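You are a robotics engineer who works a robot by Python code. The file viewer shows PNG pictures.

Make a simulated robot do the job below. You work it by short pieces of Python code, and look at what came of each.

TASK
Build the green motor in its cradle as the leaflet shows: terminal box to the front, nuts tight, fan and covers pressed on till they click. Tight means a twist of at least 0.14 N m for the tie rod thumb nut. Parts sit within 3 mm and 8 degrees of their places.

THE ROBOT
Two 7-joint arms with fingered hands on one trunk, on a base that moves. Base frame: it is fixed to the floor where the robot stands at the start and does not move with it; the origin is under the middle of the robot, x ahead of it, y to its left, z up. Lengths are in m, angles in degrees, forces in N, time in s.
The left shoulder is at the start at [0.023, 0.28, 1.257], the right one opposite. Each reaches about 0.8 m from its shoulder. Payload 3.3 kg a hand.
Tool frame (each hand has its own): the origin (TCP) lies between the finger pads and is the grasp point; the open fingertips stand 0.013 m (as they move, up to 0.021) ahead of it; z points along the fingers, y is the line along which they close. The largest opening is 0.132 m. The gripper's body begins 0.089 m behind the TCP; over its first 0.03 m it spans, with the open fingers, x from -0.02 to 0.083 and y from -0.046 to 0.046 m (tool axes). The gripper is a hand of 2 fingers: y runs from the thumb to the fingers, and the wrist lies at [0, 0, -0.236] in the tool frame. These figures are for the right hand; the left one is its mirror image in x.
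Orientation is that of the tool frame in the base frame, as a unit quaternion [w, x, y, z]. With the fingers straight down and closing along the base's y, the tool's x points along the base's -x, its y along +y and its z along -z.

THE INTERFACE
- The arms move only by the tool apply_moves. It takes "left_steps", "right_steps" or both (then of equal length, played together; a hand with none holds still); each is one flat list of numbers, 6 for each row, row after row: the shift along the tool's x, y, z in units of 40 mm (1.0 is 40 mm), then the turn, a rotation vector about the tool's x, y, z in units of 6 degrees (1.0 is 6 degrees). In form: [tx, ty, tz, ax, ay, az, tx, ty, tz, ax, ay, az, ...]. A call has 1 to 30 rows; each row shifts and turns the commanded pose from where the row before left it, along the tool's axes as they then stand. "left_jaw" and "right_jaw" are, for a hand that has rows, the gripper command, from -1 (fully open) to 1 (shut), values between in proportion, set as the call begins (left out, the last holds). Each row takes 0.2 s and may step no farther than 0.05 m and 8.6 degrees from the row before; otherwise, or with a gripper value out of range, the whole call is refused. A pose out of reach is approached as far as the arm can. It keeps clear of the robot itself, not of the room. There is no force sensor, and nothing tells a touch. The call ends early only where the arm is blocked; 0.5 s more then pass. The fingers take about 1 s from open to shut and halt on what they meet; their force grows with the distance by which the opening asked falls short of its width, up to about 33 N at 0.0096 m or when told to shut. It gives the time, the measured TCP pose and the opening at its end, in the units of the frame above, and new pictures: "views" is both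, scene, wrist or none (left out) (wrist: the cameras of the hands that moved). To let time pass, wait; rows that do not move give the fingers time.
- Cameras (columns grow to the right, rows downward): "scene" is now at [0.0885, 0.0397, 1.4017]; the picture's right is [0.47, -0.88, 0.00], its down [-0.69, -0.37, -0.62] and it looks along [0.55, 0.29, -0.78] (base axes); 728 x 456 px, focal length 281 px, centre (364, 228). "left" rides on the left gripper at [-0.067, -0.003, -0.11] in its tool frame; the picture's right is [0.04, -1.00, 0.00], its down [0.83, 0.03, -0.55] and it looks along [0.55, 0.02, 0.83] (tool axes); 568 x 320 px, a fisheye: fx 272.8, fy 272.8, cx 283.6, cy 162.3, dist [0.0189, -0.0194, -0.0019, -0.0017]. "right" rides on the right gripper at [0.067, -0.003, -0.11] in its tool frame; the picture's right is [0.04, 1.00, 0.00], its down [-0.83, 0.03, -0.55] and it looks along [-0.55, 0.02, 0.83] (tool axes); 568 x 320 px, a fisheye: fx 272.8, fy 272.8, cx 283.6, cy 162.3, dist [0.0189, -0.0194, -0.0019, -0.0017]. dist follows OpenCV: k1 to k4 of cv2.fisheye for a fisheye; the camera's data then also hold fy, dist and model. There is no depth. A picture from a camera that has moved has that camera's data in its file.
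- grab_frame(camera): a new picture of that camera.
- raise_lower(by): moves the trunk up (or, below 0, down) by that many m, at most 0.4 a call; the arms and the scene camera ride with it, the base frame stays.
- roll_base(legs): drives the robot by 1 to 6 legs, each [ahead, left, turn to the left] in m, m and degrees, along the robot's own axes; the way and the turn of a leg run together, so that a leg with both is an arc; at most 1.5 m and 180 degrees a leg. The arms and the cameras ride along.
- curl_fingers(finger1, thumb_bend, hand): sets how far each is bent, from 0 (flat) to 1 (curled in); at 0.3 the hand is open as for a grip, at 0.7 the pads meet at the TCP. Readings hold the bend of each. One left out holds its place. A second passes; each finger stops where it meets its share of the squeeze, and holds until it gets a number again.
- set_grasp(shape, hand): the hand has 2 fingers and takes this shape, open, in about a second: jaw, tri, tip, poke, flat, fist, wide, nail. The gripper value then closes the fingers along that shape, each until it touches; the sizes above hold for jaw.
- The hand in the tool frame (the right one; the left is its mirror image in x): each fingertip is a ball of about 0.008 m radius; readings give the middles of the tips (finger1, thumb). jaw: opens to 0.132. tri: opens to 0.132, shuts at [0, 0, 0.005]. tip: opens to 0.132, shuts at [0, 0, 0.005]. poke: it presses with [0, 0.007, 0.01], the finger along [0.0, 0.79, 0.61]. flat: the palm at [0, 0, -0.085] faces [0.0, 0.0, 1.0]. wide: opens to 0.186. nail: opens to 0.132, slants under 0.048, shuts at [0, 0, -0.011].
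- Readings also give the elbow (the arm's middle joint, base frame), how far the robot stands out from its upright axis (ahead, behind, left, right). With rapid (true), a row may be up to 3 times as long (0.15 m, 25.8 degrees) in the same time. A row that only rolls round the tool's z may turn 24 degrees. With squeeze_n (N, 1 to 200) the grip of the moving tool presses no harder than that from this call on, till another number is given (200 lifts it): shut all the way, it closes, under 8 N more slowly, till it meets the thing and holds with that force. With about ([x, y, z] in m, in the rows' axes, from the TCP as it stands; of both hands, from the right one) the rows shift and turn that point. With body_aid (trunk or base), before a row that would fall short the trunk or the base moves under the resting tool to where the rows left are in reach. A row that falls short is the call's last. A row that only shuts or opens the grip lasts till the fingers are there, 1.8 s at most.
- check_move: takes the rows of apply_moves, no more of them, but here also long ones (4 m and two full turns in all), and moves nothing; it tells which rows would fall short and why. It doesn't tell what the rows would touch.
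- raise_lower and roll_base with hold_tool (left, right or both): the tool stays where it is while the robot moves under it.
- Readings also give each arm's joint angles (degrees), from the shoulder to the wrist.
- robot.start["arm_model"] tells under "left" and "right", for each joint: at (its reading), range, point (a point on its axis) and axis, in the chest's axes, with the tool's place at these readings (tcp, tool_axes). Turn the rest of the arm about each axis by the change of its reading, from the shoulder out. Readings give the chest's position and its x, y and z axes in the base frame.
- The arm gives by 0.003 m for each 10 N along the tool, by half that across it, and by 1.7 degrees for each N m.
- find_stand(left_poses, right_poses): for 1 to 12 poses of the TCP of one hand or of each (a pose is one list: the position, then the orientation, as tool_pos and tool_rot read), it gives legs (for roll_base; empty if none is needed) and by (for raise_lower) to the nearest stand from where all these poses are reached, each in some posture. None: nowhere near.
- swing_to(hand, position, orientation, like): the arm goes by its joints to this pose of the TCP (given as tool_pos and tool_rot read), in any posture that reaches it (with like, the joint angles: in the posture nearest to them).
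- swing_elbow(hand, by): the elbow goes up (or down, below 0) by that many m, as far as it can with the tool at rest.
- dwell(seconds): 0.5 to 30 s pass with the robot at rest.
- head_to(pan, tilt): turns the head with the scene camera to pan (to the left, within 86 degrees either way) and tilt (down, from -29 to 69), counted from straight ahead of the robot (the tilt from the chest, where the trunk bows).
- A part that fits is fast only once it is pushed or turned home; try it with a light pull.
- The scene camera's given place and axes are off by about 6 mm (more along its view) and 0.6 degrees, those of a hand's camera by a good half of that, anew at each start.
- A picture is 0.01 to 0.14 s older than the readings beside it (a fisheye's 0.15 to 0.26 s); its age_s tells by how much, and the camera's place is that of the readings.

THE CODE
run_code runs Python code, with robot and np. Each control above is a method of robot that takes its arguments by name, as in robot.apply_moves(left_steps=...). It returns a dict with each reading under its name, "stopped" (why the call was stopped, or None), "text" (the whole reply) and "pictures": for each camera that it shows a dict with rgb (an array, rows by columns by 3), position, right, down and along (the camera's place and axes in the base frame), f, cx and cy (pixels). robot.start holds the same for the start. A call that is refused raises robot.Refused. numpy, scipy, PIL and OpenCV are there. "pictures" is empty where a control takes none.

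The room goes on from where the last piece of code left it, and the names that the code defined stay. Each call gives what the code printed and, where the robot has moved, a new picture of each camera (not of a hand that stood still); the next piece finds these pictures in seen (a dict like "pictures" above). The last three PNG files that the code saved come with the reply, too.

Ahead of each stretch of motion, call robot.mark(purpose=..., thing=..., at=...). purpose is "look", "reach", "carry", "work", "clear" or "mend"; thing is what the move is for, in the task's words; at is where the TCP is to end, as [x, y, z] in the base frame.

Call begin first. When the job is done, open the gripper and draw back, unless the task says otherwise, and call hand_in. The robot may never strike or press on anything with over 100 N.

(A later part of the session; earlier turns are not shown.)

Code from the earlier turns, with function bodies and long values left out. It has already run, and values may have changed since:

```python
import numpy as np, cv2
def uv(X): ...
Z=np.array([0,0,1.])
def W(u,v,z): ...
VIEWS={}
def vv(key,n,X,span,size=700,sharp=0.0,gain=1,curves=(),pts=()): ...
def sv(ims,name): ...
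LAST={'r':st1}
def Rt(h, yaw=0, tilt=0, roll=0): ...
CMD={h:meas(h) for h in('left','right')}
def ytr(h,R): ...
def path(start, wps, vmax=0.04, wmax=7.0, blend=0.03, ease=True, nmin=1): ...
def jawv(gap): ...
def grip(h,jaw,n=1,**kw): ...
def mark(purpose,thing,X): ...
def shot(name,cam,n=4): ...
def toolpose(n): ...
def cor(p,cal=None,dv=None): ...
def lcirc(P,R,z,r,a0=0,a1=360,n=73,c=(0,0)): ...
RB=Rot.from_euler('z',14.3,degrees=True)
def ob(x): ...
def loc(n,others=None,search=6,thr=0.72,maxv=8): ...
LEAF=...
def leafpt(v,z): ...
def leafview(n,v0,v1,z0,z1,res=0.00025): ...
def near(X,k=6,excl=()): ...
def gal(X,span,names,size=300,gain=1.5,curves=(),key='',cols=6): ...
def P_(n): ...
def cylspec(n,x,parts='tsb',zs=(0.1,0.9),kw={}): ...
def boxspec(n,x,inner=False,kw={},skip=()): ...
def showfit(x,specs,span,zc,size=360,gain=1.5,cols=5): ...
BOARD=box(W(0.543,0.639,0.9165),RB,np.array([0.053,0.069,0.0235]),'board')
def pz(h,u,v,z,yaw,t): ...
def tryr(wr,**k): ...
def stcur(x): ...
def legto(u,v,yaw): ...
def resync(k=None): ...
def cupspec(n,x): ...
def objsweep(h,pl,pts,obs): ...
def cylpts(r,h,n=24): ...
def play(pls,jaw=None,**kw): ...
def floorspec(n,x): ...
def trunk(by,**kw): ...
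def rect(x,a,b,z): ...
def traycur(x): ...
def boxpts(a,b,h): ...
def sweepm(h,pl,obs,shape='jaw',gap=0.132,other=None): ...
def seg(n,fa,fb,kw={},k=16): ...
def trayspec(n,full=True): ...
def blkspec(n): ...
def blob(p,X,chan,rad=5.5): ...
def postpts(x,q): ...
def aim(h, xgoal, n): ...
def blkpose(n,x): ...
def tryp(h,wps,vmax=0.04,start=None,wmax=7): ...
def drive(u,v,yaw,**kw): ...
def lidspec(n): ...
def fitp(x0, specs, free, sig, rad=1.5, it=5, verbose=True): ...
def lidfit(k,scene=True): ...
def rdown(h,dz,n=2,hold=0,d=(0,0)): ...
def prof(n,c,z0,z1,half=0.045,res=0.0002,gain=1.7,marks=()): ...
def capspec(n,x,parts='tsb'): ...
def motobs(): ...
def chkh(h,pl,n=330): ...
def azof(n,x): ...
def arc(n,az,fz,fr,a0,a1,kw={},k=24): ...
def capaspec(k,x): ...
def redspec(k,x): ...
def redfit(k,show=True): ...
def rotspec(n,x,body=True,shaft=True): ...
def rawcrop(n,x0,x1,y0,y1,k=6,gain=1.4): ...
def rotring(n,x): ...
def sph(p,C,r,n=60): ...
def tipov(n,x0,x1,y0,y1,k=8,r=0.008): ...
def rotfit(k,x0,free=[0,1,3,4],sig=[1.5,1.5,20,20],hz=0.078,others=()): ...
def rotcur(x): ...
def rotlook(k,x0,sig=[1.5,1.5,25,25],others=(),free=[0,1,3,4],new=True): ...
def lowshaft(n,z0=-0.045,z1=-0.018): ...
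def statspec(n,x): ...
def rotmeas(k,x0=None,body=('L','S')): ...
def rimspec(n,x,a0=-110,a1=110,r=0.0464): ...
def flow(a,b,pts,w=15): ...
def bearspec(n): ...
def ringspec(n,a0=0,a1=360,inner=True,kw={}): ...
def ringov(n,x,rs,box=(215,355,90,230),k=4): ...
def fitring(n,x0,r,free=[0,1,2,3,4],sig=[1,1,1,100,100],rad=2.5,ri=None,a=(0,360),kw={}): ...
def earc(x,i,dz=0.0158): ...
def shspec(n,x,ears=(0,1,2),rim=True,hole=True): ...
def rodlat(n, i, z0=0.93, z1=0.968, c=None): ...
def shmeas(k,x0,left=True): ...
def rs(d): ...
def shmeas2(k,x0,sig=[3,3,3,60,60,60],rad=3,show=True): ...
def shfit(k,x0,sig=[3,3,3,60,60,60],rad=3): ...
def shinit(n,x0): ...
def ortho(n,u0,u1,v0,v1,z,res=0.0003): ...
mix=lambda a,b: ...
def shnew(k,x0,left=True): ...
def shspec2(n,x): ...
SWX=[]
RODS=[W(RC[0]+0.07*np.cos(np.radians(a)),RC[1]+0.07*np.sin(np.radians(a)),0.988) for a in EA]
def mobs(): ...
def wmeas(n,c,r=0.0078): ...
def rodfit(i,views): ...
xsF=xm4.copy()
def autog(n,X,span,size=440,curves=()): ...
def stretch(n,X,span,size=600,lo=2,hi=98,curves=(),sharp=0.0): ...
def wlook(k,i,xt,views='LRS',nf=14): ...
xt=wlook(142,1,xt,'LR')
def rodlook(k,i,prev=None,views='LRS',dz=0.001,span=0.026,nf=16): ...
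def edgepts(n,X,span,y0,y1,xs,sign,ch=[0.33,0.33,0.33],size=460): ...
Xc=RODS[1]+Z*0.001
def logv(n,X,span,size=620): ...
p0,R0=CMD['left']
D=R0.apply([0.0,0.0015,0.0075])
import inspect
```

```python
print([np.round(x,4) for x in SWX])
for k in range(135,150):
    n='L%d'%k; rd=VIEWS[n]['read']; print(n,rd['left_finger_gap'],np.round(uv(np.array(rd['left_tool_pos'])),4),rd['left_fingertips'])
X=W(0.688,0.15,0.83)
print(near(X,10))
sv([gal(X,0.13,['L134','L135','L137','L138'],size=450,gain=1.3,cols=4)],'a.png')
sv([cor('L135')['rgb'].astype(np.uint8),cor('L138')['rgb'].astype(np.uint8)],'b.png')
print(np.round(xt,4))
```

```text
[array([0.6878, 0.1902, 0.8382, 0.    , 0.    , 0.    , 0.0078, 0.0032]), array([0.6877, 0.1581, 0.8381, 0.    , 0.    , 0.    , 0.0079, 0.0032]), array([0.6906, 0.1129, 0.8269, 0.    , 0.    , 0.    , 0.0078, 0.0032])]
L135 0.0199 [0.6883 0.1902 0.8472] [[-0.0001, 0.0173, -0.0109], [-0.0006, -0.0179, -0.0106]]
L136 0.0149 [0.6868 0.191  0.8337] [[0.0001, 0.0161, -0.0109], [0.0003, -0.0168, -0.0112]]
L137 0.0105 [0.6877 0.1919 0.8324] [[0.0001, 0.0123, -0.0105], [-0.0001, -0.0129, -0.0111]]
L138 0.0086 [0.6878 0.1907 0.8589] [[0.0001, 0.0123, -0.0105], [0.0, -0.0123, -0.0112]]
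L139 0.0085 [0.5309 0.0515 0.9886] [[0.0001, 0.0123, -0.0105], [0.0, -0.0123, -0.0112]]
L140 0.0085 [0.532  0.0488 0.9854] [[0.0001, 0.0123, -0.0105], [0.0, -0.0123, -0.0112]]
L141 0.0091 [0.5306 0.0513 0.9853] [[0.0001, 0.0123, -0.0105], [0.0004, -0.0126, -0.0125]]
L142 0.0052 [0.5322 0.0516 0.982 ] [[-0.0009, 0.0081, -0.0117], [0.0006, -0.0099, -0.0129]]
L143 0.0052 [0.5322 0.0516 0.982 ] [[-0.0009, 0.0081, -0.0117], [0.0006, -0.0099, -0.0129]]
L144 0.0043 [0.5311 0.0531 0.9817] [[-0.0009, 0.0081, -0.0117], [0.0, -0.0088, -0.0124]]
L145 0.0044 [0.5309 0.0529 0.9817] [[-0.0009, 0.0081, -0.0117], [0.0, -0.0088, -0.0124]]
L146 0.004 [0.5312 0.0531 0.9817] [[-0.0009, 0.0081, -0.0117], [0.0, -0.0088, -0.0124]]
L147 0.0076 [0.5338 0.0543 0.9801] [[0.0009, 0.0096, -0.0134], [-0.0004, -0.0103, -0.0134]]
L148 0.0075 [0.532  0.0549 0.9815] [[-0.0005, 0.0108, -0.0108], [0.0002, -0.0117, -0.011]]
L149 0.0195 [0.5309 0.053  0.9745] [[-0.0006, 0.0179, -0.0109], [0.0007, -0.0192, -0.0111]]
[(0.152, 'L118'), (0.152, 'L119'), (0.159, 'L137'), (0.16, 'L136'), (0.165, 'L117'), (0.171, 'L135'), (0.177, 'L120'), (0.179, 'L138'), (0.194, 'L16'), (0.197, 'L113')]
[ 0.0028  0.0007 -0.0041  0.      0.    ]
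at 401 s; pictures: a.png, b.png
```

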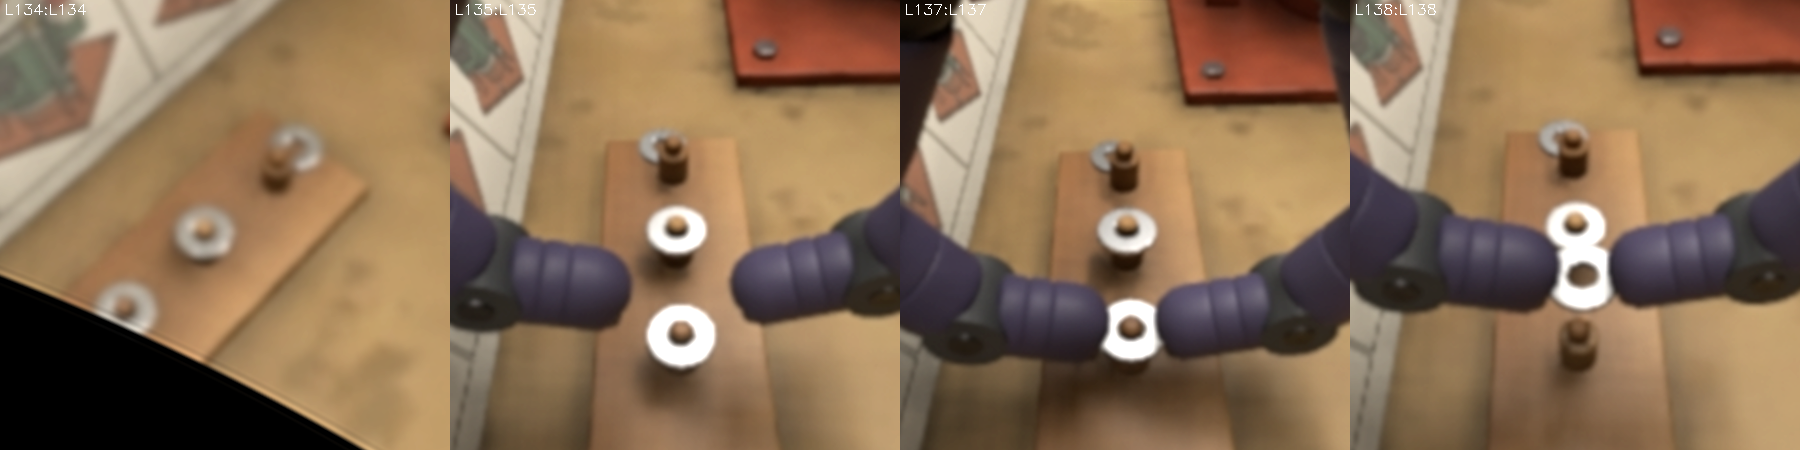

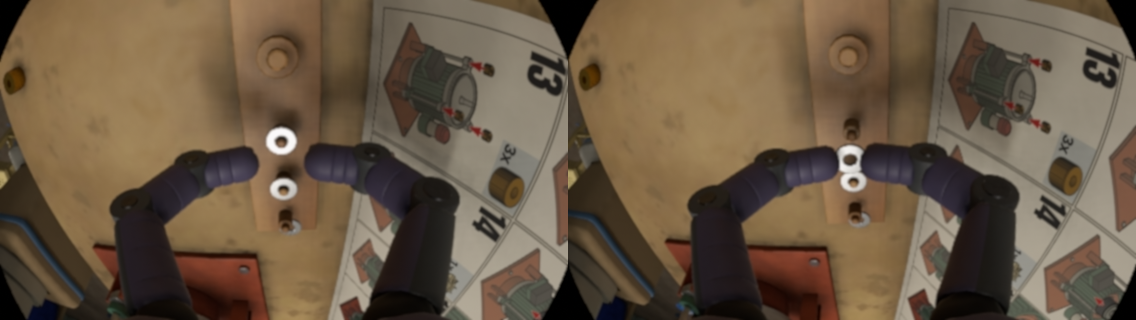

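```python
p0,R0=CMD['left']
Rw=Rt('left',-90,0)
wps=[(p0+Z*0.035,R0),(W(0.60,0.135,1.005),Rt('left',-70,0)),(W(0.675,0.158,0.92),Rw),(W(0.6875,0.1581,0.875),Rw),(W(0.6875,0.1581,0.848),Rw)]
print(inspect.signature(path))
pl=path(CMD['left'],wps,vmax=0.025,wmax=7,blend=0.025)
print(chkh('left',pl)); sweepm('left',pl,mobs()+[LEAF,BOARD],'nail',0.020)
for i,yaws in ((0,[0,-15,15,28,-30,-152,-180]),(2,[45,60,30,-135,-120])):
    for y in yaws:
        Rr=Rt('left',y,0); 
        pp=path(CMD['left'],[(p0+Z*0.035,R0),(RODS[i]+Z*0.03,Rr),(RODS[i]-Z*0.014,Rr)],vmax=0.04,wmax=8,blend=0.0)
        print(i,y,end=' '); chkh('left',pp,200)
```

```text
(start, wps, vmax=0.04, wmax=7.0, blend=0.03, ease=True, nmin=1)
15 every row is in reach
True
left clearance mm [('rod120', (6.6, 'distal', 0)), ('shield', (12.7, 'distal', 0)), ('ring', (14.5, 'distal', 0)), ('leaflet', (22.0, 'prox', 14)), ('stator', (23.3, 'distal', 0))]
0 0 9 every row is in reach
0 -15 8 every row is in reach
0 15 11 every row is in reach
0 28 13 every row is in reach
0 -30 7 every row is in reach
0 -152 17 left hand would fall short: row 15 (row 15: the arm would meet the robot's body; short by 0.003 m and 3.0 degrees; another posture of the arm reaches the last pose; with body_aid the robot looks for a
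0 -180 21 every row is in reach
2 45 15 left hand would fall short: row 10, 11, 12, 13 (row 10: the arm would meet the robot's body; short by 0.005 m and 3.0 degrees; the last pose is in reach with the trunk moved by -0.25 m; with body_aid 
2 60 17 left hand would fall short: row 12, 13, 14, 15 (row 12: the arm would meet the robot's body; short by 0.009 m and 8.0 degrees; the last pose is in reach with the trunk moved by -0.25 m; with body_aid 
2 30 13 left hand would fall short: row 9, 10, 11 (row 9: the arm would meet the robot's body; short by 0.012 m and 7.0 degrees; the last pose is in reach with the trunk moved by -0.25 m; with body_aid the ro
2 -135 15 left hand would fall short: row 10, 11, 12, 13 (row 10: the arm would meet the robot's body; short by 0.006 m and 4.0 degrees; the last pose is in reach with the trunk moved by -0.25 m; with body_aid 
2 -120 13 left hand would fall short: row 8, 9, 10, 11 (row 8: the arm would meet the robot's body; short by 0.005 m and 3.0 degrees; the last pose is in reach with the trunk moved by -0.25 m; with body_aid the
at 401 s; pictures: scene
```

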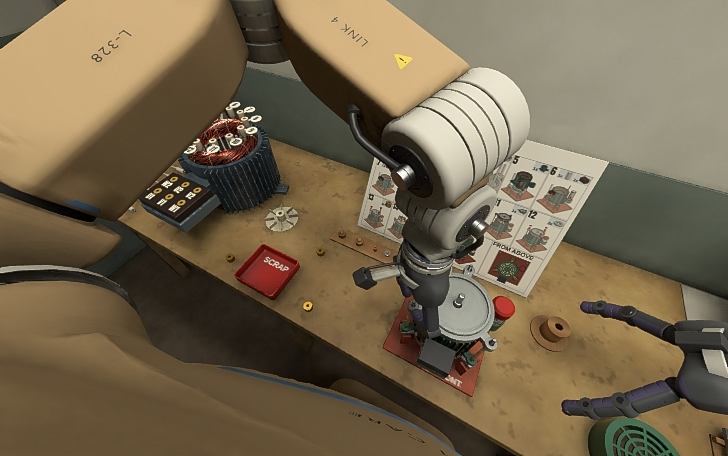

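```python
mark('reach','second steel washer',W(0.6877,0.1581,0.832))
play({'left':pl+[pl[-1]]*2})
shot('L150','left',12); loc('L150')
x,d=wmeas('L150',SWX[1])
cv=[lcirc(*ob(x),0,x[6]),lcirc(*ob(SWX[1]),0,0.0078)]
sv([vv('a','L150',ob(x)[0],0.06,size=600,curves=cv),vv('b','L150',ob(SWX[2])[0],0.06,size=600,curves=[lcirc(*ob(SWX[2]),0,0.0078)])],'a.png')
print('L135 for comparison'); wmeas('L135',SWX[0]); wmeas('L136',SWX[0]); wmeas('L137',SWX[0])
```

```text
left t 404.2 stop None uvz [0.6878 0.159  0.8492] ytr [-90.17   0.04   0.32] err mm [0.3 0.9 1.2] deg [0.32 0.04 0.17] gap 0.0195 tips [[-0.0006, 0.0179, -0.0109], [0.0007, -0.0192, -0.0111]] q [96.1, 7.6, -128.5, 77.5, -53.7, 12.5, -18.1]
L150 matches [('S2', 96), ('S1', 94), ('S8', 84), ('S21', 78), ('S73', 75), ('S92', 74), ('S75', 74), ('S72', 74)]
S1 L150 80 0.35 | S2 L150 80 0.38 | S8 L150 80 0.42 | S21 L150 78 0.41 | S72 L150 74 0.36 | S73 L150 75 0.35 | S75 L150 74 0.33 | S92 L150 74 0.28 | 
L150 [-0.  -0.5 -0.3] [-0.02 -0.05  0.03] | 
tool [0.6875 0.1584 0.8489] [-90.24   0.03   0.23]
washer [0.6878 0.1582 0.8382] top in tool [ 0.19 -0.21 10.7 ]
L135 for comparison
washer [0.6882 0.1902 0.8383] top in tool [-0.1   0.2  10.86]
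washer [0.6883 0.19   0.8384] top in tool [ 0.97 -0.94 -4.15]
washer [0.6879 0.1903 0.8383] top in tool [ 0.91 -0.18 -5.94]
at 404 s; pictures: scene, left, a.png
```

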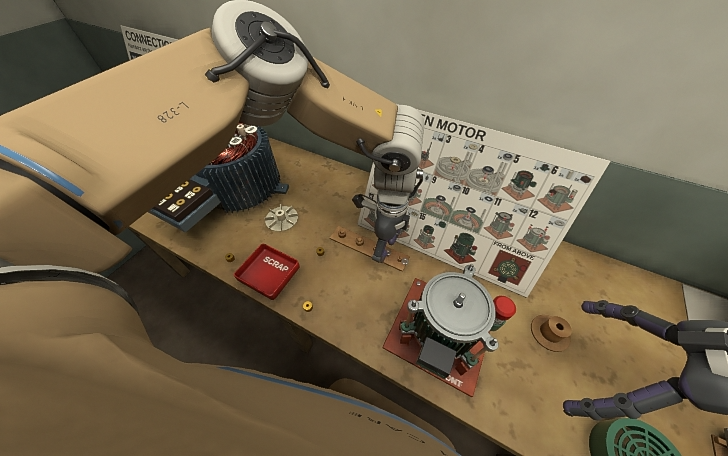

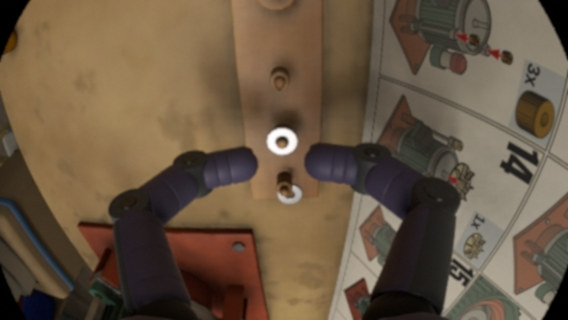

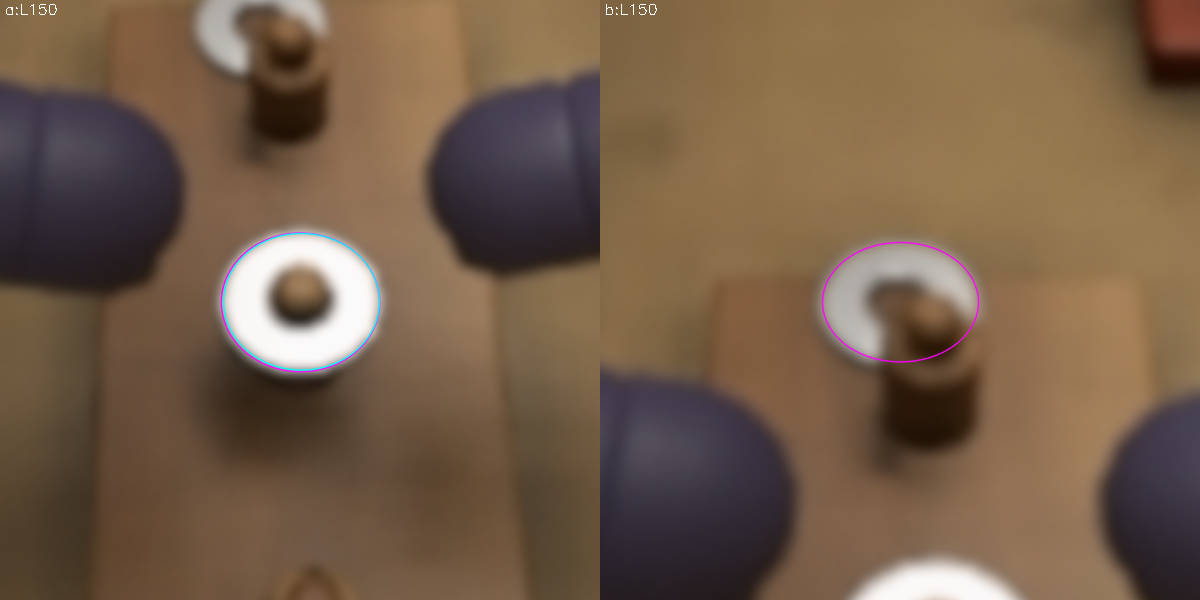

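```python
p=W(0.6877,0.1573,0.8318); 
pl=path(CMD['left'],[(p,Rw)],vmax=0.007)
play({'left':pl+[pl[-1]]*2},{'left':jawv(0.015)})
shot('L151','left',12); loc('L151')
x,d=wmeas('L151',SWX[1])
sv([vv('a','L151',ob(x)[0],0.05,size=600,curves=[lcirc(*ob(x),0,x[6])]),vv('b','L136',ob(SWX[0])[0],0.05,size=600)],'a.png')
```

```text
left t 405.7 stop None uvz [0.6879 0.1575 0.8322] ytr [-90.17   0.04   0.32] err mm [0.2 0.2 0.4] deg [0.32 0.04 0.17] gap 0.0144 tips [[0.0005, 0.016, -0.0115], [0.0, -0.0158, -0.0107]] q [93.8, 6.8, -129.1, 75.3, -52.6, 11.8, -18.7]
L151 matches [('S2', 79), ('S1', 76), ('L150', 74), ('S73', 73), ('S75', 72), ('S76', 71), ('S104', 71), ('S74', 70)]
S1 L151 76 0.42 | S2 L151 79 0.48 | S73 L151 73 0.40 | S74 L151 70 0.37 | S75 L151 72 0.38 | S76 L151 71 0.38 | S104 L151 71 0.35 | L150 L151 74 0.19 | 
L151 [-0.6 -0.4 -1.8] [-0.17 -0.02  0.03] | 
tool [0.6875 0.1577 0.8335] [-90.21   0.14   0.25]
washer [0.6879 0.1582 0.8382] top in tool [-0.52 -0.37 -4.69]
at 406 s; pictures: scene, left, a.png
```

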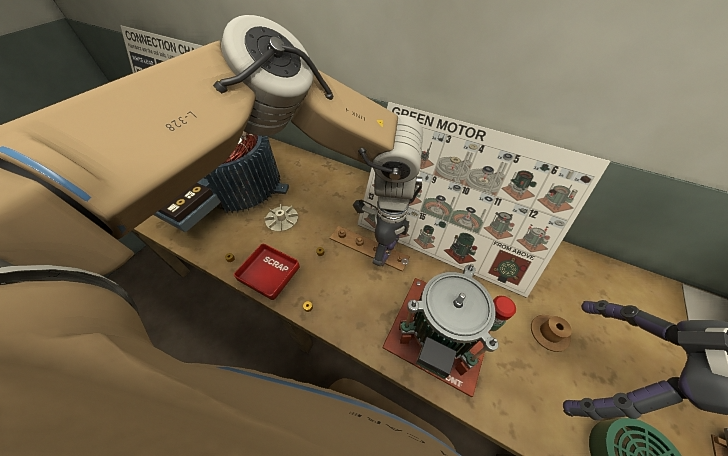

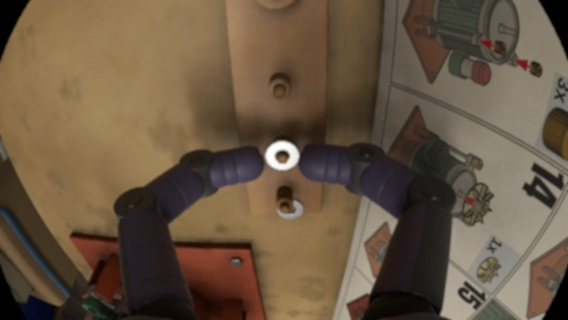

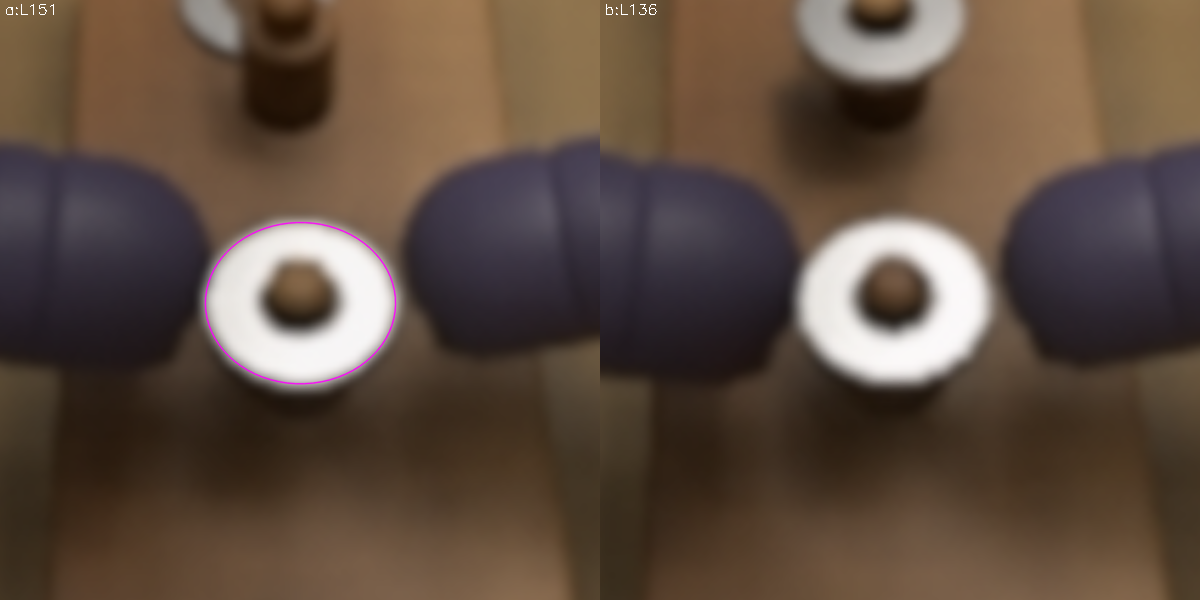

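```python
p=W(0.6879,0.1575,0.8309)
play({'left':[(p,Rw)]*4},{'left':1.0},squeeze_n=5)
g=LAST['r']['left_finger_gap']
if 0.007<g<0.0125:
    mark('carry','second steel washer',RODS[0]+Z*0.003)
    pl=[(p+Z*dz,Rw) for dz in (0.003,0.008,0.015,0.022,0.026,0.026,0.026)]
    play({'left':pl})
shot('L152','left',12); loc('L152')
xt=fitring('L152',np.array([0.0,0.0,-0.0042,0,0]),0.0078,free=[0,1],sig=[2,1],ri=0.0031,rad=2.5)
tp,tR=toolpose('L152'); Pw=tp+tR.apply(xt[:3])
sv([vv('a','L152',Pw,0.05,size=600,curves=[lcirc(Pw,RB,0,0.0078),lcirc(Pw,RB,0,0.0032)]),vv('a','L152',Pw,0.05,size=600),vv('b','L138',toolpose('L138')[0]+toolpose('L138')[1].apply(xt[:3]),0.05,size=600)],'a.png')
```

```text
left t 407.1 stop None uvz [0.6882 0.1573 0.8329] ytr [-90.17   0.04   0.32] err mm [ 0.3 -0.2  2. ] deg [0.32 0.04 0.17] gap 0.0099 tips [[0.0, 0.0132, -0.0109], [-0.0001, -0.0134, -0.0124]] q [93.8, 6.7, -129.2, 75.0, -52.6, 11.9, -18.8]
left t 408.6 stop None uvz [0.687  0.1588 0.8577] ytr [-90.17   0.04   0.32] err mm [-0.9  1.3  0.8] deg [0.32 0.04 0.17] gap 0.0092 tips [[0.0004, 0.0115, -0.011], [-0.0002, -0.0131, -0.0103]] q [97.2, 8.2, -127.5, 78.7, -54.7, 12.6, -17.7]
L152 matches [('S2', 97), ('S1', 97), ('L150', 94), ('S8', 88), ('S21', 85), ('S73', 81), ('S88', 80), ('S130', 80)]
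S1 L152 80 0.35 | S2 L152 80 0.40 | S8 L152 80 0.39 | S21 L152 80 0.39 | S73 L152 80 0.34 | S88 L152 80 0.28 | S130 L152 80 0.34 | L150 L152 80 0.13 | 
L152 [-0.6  0.1 -0.2] [-0.09  0.05  0.06] | 
tool [0.6873 0.1579 0.8579] [-90.22   0.12   0.35]
ring in tool mm [-2.08 -0.41 -4.2 ] tilt [0. 0.]
at 409 s; pictures: scene, left, a.png
```

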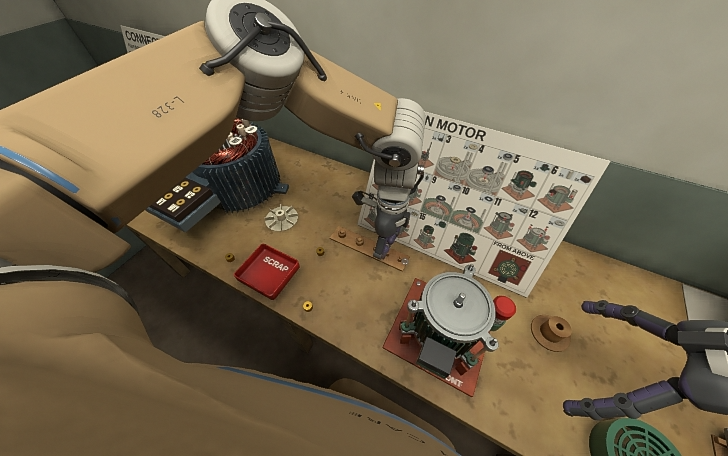

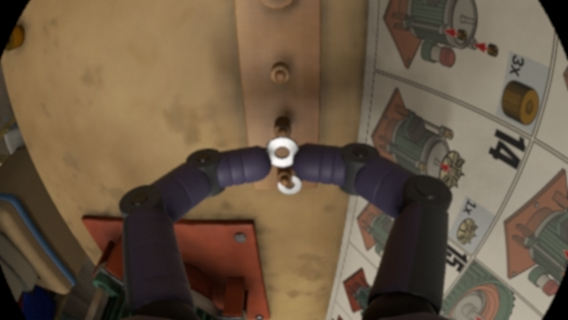

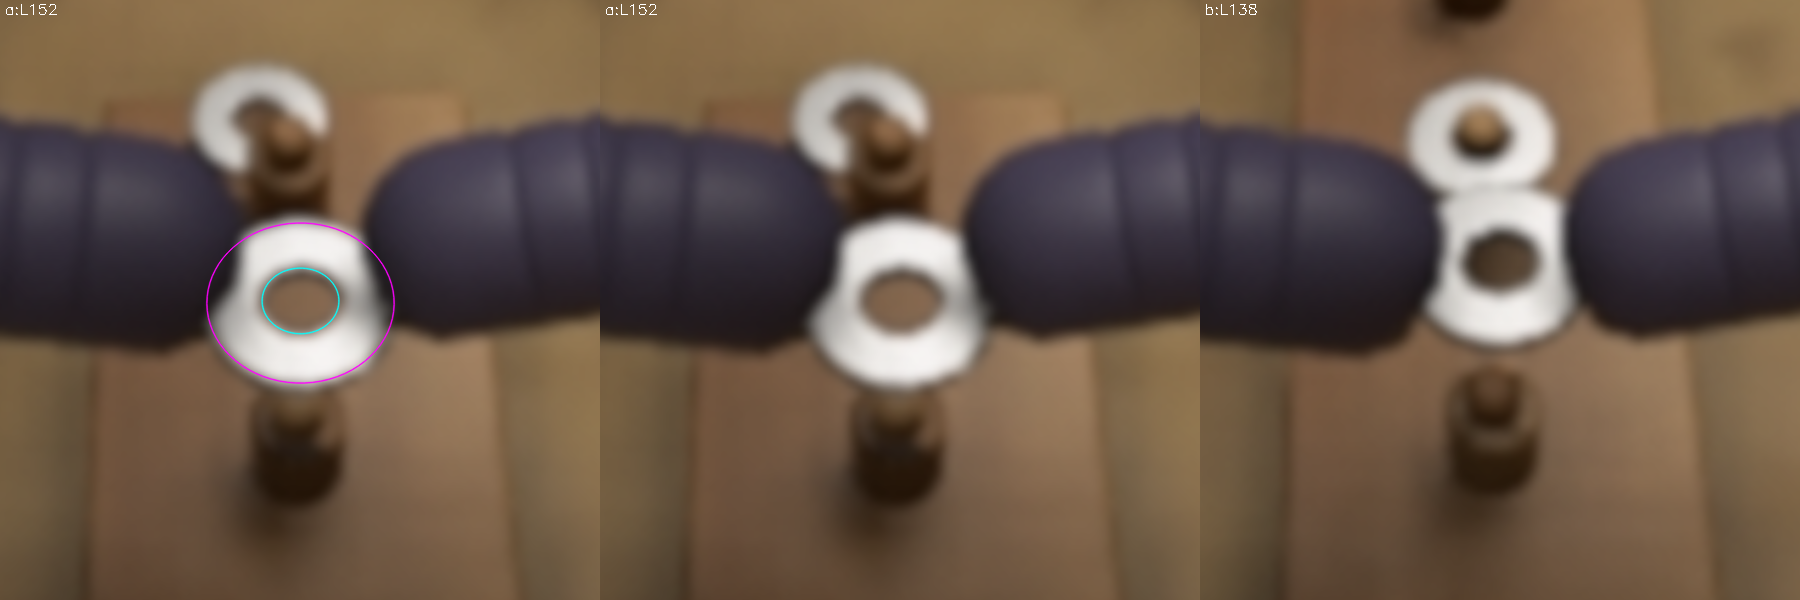

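```python
print('right cam',uv(cor('R149')['position']) if 'R149' in VIEWS else [n for n in VIEWS if n[0]=='R'][-3:])
def tcpfor(i,Rr,xt,z): 
    p=RODS[i]-Rr.apply([xt[0],xt[1],0]); p[2]=z; return p
p0,R0=CMD['left']
for y in (-90,-60,-50,28):
    Rr=Rt('left',y,0)
    wps=[(p0+Z*0.06+W(-0.008,-0.002,0),Rw),(W(0.665,0.12,1.02),Rt('left',(-90*2+y)/3,0)),(tcpfor(0,Rr,xt,1.025),Rr),(tcpfor(0,Rr,xt,1.003),Rr)]
    pl=path(CMD['left'],wps,vmax=0.022,wmax=7,blend=0.025)
    print(y); chkh('left',pl); sweepm('left',pl+[(tcpfor(0,Rr,xt,0.9755),Rr)],[o for o in mobs() if 'rod0' not in str(o[-1])]+[LEAF,BOARD],'nail',0.018)
```

```text
right cam [ 0.558  -0.2978  1.0579]
-90
17 every row is in reach
left clearance mm [('ring', (0.7, 'distal', 17)), ('shield', (4.6, 'distal', 17)), ('rod0', (5.2, 'distal', 17)), ('shaft', (7.6, 'middle', 17)), ('leaflet', (27.7, 'prox', 0))]
-60
17 every row is in reach
left clearance mm [('ring', (2.3, 'distal', 17)), ('shield', (4.6, 'distal', 17)), ('rod0', (5.2, 'distal', 17)), ('stator', (18.3, 'distal', 17)), ('shaft', (25.1, 'DIP', 17))]
-50
17 every row is in reach
left clearance mm [('ring', (3.6, 'distal', 17)), ('shield', (5.0, 'distal', 17)), ('rod0', (5.2, 'distal', 17)), ('stator', (18.5, 'distal', 17)), ('leaflet', (27.7, 'prox', 0))]
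28
23 every row is in reach
left clearance mm [('rod0', (5.2, 'distal', 23)), ('shield', (7.8, 'distal', 23)), ('ring', (9.0, 'distal', 23)), ('stator', (20.1, 'distal', 23)), ('leaflet', (27.7, 'prox', 0))]
at 409 s; pictures: scene
```

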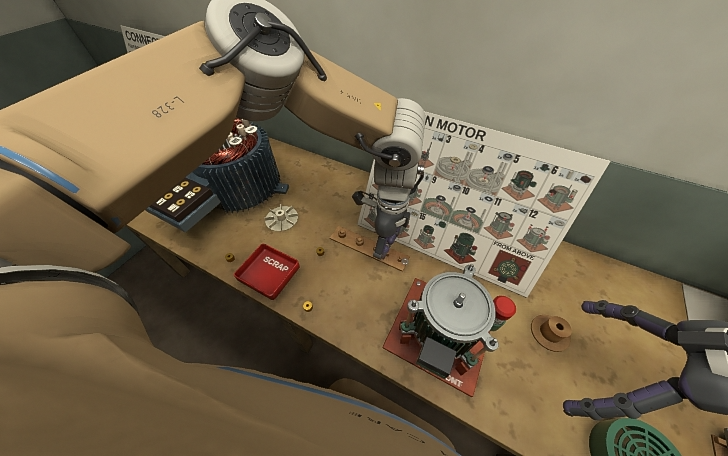

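```python
Rr=Rt('left',-60,0)
wps=[(p0+Z*0.06+W(-0.008,-0.002,0),Rw),(W(0.665,0.12,1.02),Rt('left',-80,0)),(tcpfor(0,Rr,xt,1.025),Rr),(tcpfor(0,Rr,xt,1.003),Rr)]
pl=path(CMD['left'],wps,vmax=0.022,wmax=7,blend=0.025)
mark('carry','second steel washer',tcpfor(0,Rr,xt,0.9755))
play({'left':pl+[pl[-1]]*2})
xt=wlook(153,0,xt,'LR')
```

```text
left t 413.1 stop None uvz [ 0.6393 -0.0119  1.0037] ytr [-59.95   0.15  -0.06] err mm [0.3 0.9 0.7] deg [-0.06  0.15 -0.05] gap 0.0091 tips [[0.0004, 0.0115, -0.011], [-0.0002, -0.0131, -0.0103]] q [111.9, -14.8, -109.7, 70.6, -72.4, 27.3, 26.0]
L153 matches [('R129', 147), ('S131', 143), ('R131', 143), ('S57', 139), ('S133', 136), ('S132', 134), ('S134', 133), ('R112', 133)]
S57 L153 80 0.54 | R112 L153 80 0.45 | R129 L153 80 0.51 | R131 L153 80 0.45 | S131 L153 80 0.46 | S132 L153 80 0.50 | S133 L153 80 0.45 | S134 L153 80 0.52 | 
L153 [ 0.   0.8 -0.2] [-0.14 -0.04  0.12] | 
tool [ 0.6394 -0.0133  1.004 ] [-60.18   0.32  -0.01]
R153 matches [('R140', 135), ('R149', 133), ('R144', 133), ('R143', 133), ('R142', 133), ('R141', 133), ('R139', 132), ('R148', 131)]
R139 R153 80 0.12 | R140 R153 80 0.11 | R141 R153 80 0.11 | R142 R153 80 0.10 | R143 R153 80 0.11 | R144 R153 80 0.09 | R148 R153 80 0.10 | R149 R153 80 0.08 | 
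R153 [-0.2 -0.6 -0.4] [ 0.02  0.09 -0.01] | 
tool [ 0.5653 -0.1756  1.0003] [84.87 33.01 -0.33]
ring in tool mm [-2.31 -0.38 -4.2 ] tilt [0. 0.]
washer-rod [ 0.22 -0.31 20.21]
shield seen off by [0.6  0.54 0.64] -> washer-rod [-0.38 -0.85 19.57]
at 413 s; pictures: scene, left, a.png
```

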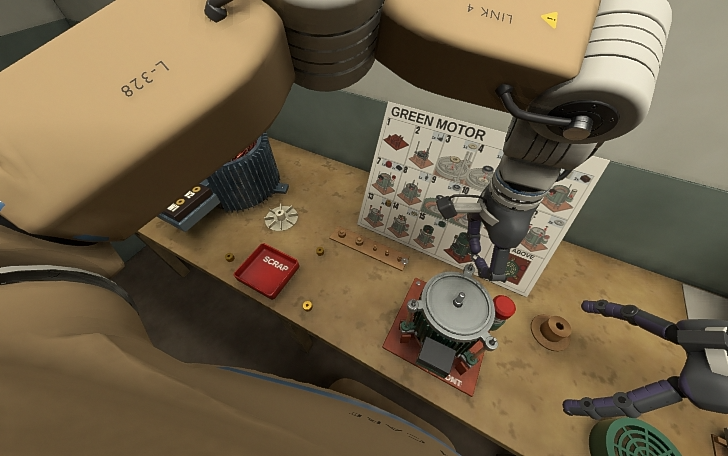

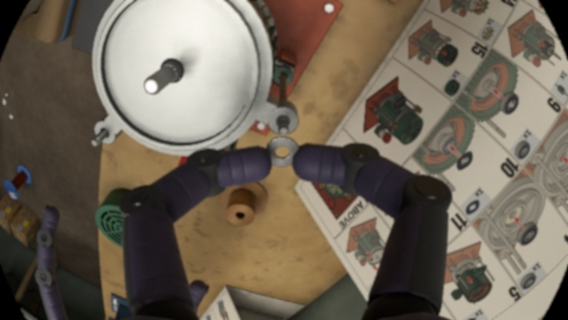

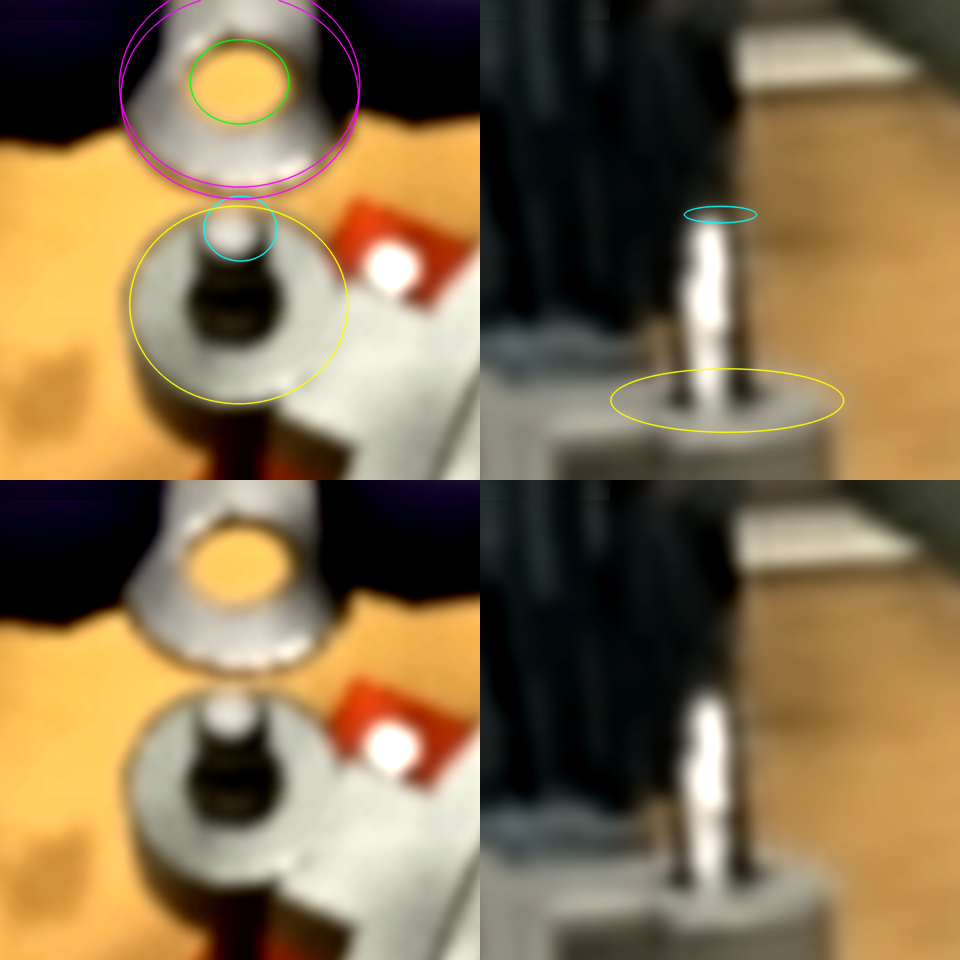

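```python
tp,tR=toolpose('L153'); Pw=tp+tR.apply(xt[:3]); print(uv(Pw))
cv=[lcirc(Pw,RB,0,0.0078),lcirc(RODS[0],RB,0,0.0027),lcirc(*earc(xsF,0),0,0.0088)]
Xc=RODS[0]+Z*0.005
sv([stretch('R153',Xc,0.06,700,1,99.5,curves=cv),stretch('R153',Xc,0.06,700,1,99.5)],'a.png')
print(rodlat('R153',0),rodlat('L153',0,0.93,0.955))
```

```text
[ 0.6385 -0.0111  1.0082]
(array([0.6982, 2.4608]), array([-0.963 ,  0.2694])) (array([0.5319, 2.6611]), array([0.8894, 0.4571]))
at 413 s; pictures: a.png
```

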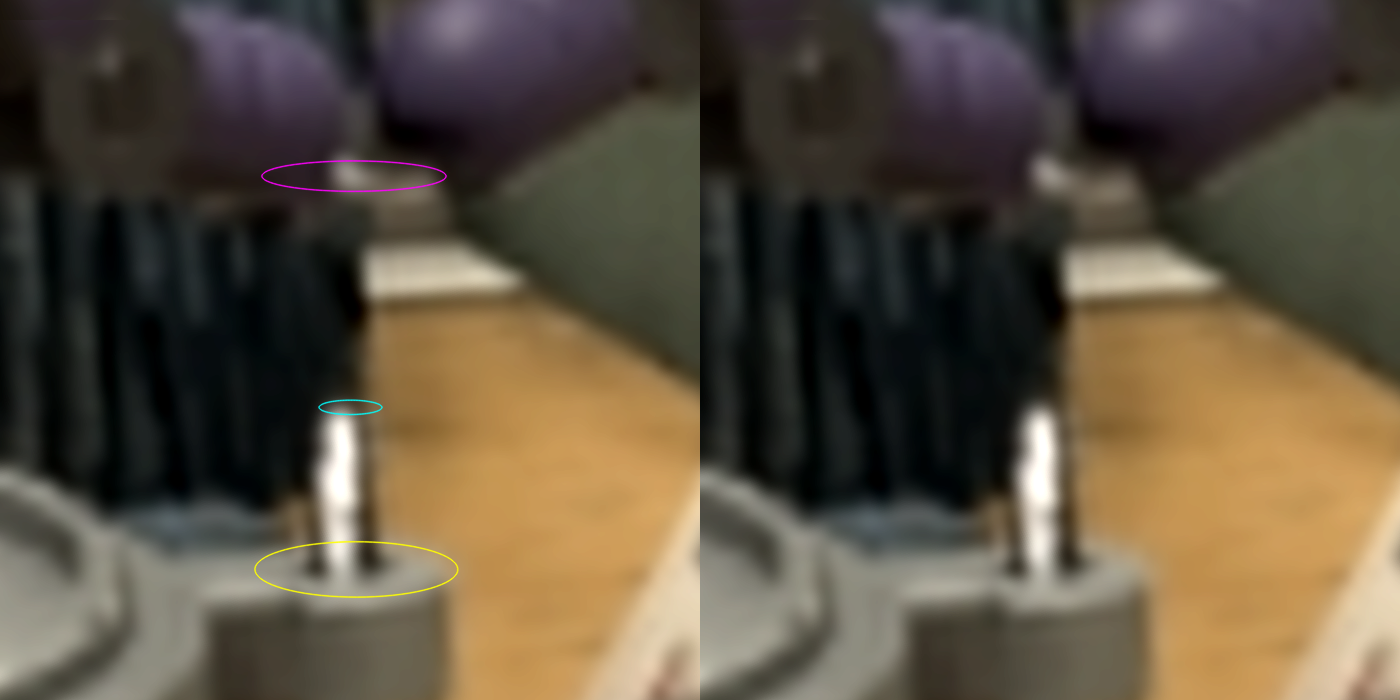

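```python
rdown('left',0.0165,n=4,hold=2,d=(0.0002,0.0009))
xt=wlook(154,0,xt,'LR')
```

```text
left t 414.4 stop None uvz [ 0.6387 -0.0113  0.9882] ytr [-60.1    0.26  -0.02] err mm [-0.5  0.6  1.7] deg [-0.02  0.26  0.1 ] gap 0.0091 tips [[0.0004, 0.0115, -0.011], [-0.0002, -0.0131, -0.0103]] q [111.0, -14.9, -112.7, 72.2, -68.6, 26.8, 28.1]
L154 matches [('S131', 267), ('S130', 267), ('S133', 262), ('S129', 261), ('S127', 261), ('S134', 260), ('S132', 260), ('S128', 260)]
S127 L154 80 0.44 | S128 L154 80 0.52 | S129 L154 80 0.59 | S130 L154 80 0.53 | S131 L154 80 0.56 | S132 L154 80 0.52 | S133 L154 80 0.41 | S134 L154 80 0.49 | 
L154 [ 0.6 -0.5 -0.6] [ 0.02 -0.02  0.07] | 
tool [ 0.6392 -0.0107  0.9881] [-60.16   0.23  -0.02]
R154 matches [('R144', 132), ('R153', 131), ('R149', 131), ('R143', 131), ('R142', 131), ('R140', 131), ('R141', 130), ('R147', 129)]
R140 R154 80 0.10 | R141 R154 80 0.12 | R142 R154 80 0.08 | R143 R154 80 0.10 | R144 R154 80 0.09 | R147 R154 80 0.10 | R149 R154 80 0.09 | R153 R154 80 0.08 | 
R154 [-0.3 -0.6 -0.4] [ 0.04  0.11 -0.01] | 
tool [ 0.5653 -0.1755  1.0003] [84.88 32.99 -0.34]
ring in tool mm [-2.62 -0.32 -4.2 ] tilt [0. 0.]
washer-rod [-0.18  2.51  4.28]
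shield seen off by [0.43 0.4  0.95] -> washer-rod [-0.61  2.11  3.32]
at 414 s; pictures: scene, left, a.png
```

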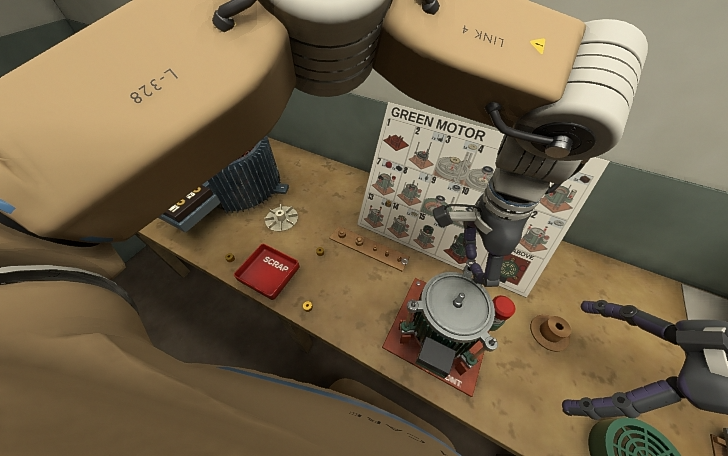

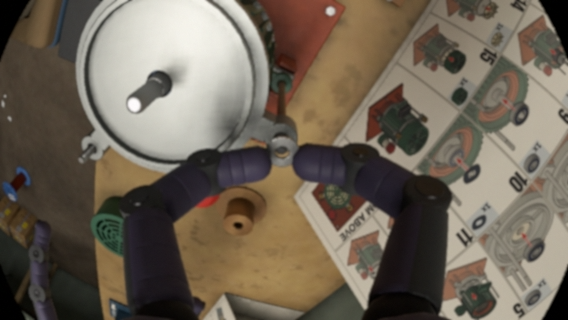

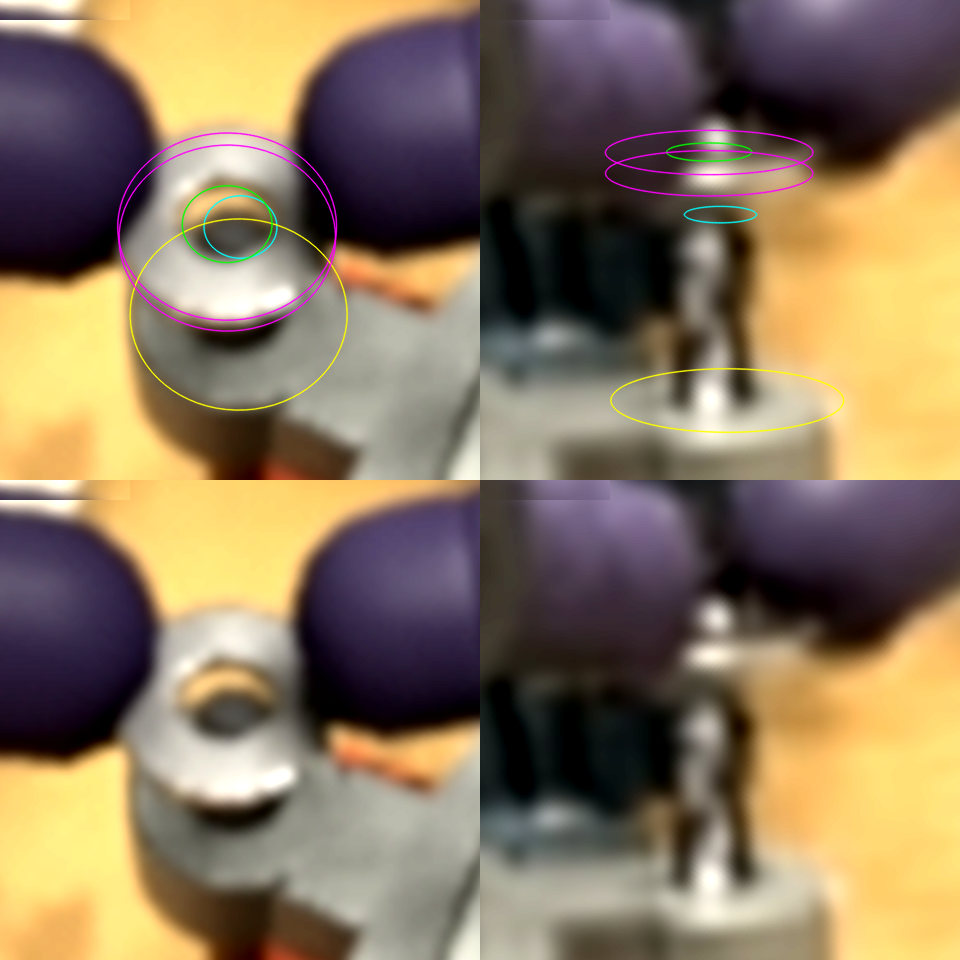

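```python
def tshift(h,dx,dy,dz,n=2,hold=2):
    p,R_=CMD[h]; D=R_.apply([dx,dy,0]); D[2]=-dz
    return play({h:[(p+D*(i+1)/n,R_) for i in range(n)]+[(p+D,R_)]*hold})
tshift('left',0.0017,0.0003,0.001,n=1,hold=3)
xt=wlook(155,0,xt,'LR',nf=18)
```

```text
left t 415.3 stop None uvz [ 0.6396 -0.0126  0.9867] ytr [-60.1    0.26  -0.02] err mm [-0.2  1.   1.2] deg [-0.02  0.26  0.1 ] gap 0.0091 tips [[0.0004, 0.0115, -0.011], [-0.0002, -0.0131, -0.0103]] q [110.9, -15.3, -113.0, 71.3, -68.6, 27.1, 27.7]
L155 matches [('S130', 206), ('S131', 203), ('S134', 202), ('S133', 202), ('S129', 201), ('S132', 200), ('S127', 199), ('S128', 196)]
S127 L155 80 0.47 | S128 L155 80 0.46 | S129 L155 80 0.44 | S130 L155 80 0.48 | S131 L155 80 0.41 | S132 L155 80 0.41 | S133 L155 80 0.43 | S134 L155 80 0.40 | 
L155 [ 0.1  1.2 -0.9] [-0.04 -0.    0.09] | 
tool [ 0.64   -0.0128  0.9878] [-60.16   0.23   0.04]
R155 matches [('R153', 131), ('R144', 131), ('R140', 131), ('R154', 130), ('R142', 130), ('R143', 129), ('R141', 129), ('R139', 129)]
R139 R155 80 0.12 | R140 R155 80 0.11 | R141 R155 80 0.11 | R142 R155 80 0.10 | R143 R155 80 0.09 | R144 R155 80 0.08 | R153 R155 80 0.07 | R154 R155 80 0.08 | 
R155 [-0.1 -0.7 -0.6] [ 0.02  0.1  -0.01] | 
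tool [ 0.5653 -0.1757  1.0004] [84.87 33.01 -0.34]
ring in tool mm [-2.85 -0.35 -4.2 ] tilt [0. 0.]
washer-rod [0.55 0.66 4.01]
shield seen off by [ 0.36 -0.04  0.6 ] -> washer-rod [0.19 0.7  3.41]
at 415 s; pictures: scene, a.png
```

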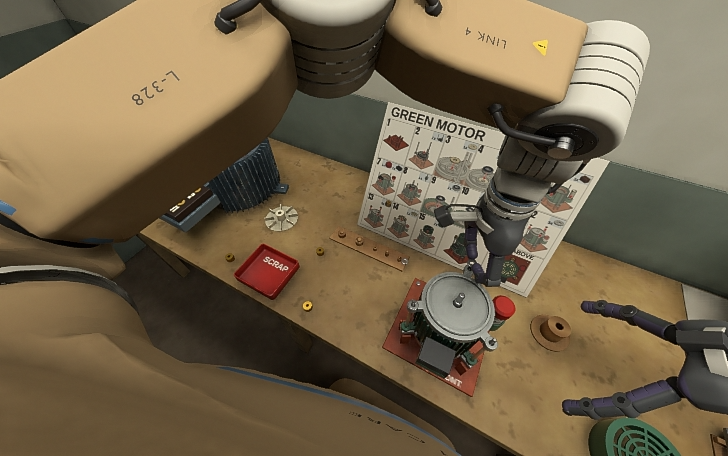

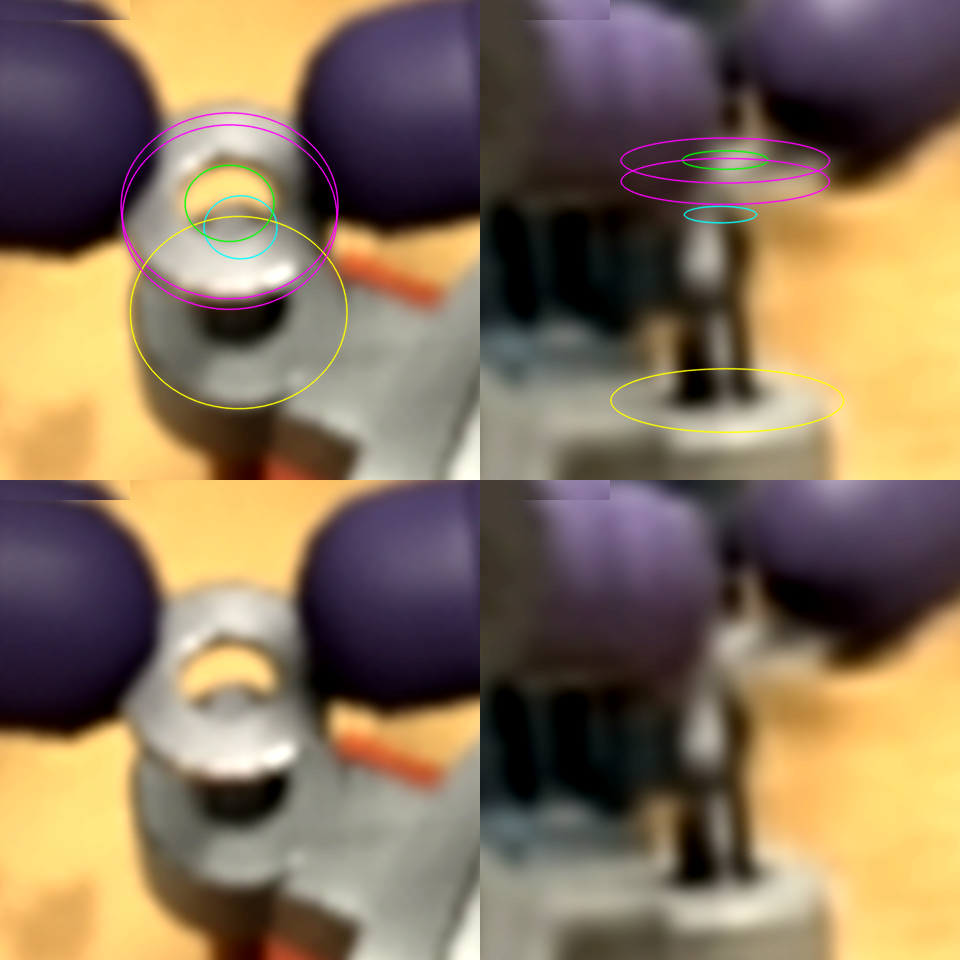

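```python
tshift('left',0.0000,0.0005,0.0018,n=1,hold=2)
xt=wlook(156,0,xt,'LR',nf=18)
```

```text
left t 416.0 stop None uvz [ 0.64   -0.0123  0.9853] ytr [-60.1    0.26  -0.02] err mm [0.7 1.5 1.6] deg [-0.02  0.26  0.1 ] gap 0.0091 tips [[0.0004, 0.0115, -0.011], [-0.0002, -0.0131, -0.0103]] q [110.7, -15.3, -113.0, 71.4, -68.5, 26.8, 27.9]
L156 matches [('S131', 238), ('S133', 233), ('S132', 230), ('S130', 230), ('S134', 226), ('S129', 226), ('S127', 225), ('S128', 223)]
S127 L156 80 0.41 | S128 L156 80 0.45 | S129 L156 80 0.46 | S130 L156 80 0.48 | S131 L156 80 0.42 | S132 L156 80 0.53 | S133 L156 80 0.49 | S134 L156 80 0.49 | 
L156 [ 0.2  0.4 -0.9] [-0.09 -0.02  0.05] | 
tool [ 0.6399 -0.0126  0.9858] [-60.14   0.29   0.01]
R156 matches [('R153', 134), ('R140', 134), ('R144', 133), ('R142', 133), ('R154', 132), ('R149', 132), ('R143', 132), ('R141', 132)]
R140 R156 80 0.12 | R141 R156 80 0.11 | R142 R156 80 0.09 | R143 R156 80 0.10 | R144 R156 80 0.08 | R149 R156 80 0.09 | R153 R156 80 0.08 | R154 R156 80 0.07 | 
R156 [-0.3 -0.6 -0.4] [ 0.02  0.1  -0.02] | 
tool [ 0.5653 -0.1756  1.0003] [84.88 33.01 -0.33]
ring in tool mm [-2.79 -0.39 -4.2 ] tilt [0. 0.]
washer-rod [0.58 0.82 1.94]
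shield seen off by [0.35 0.03 0.42] -> washer-rod [0.24 0.79 1.52]
at 416 s; pictures: scene, a.png
```

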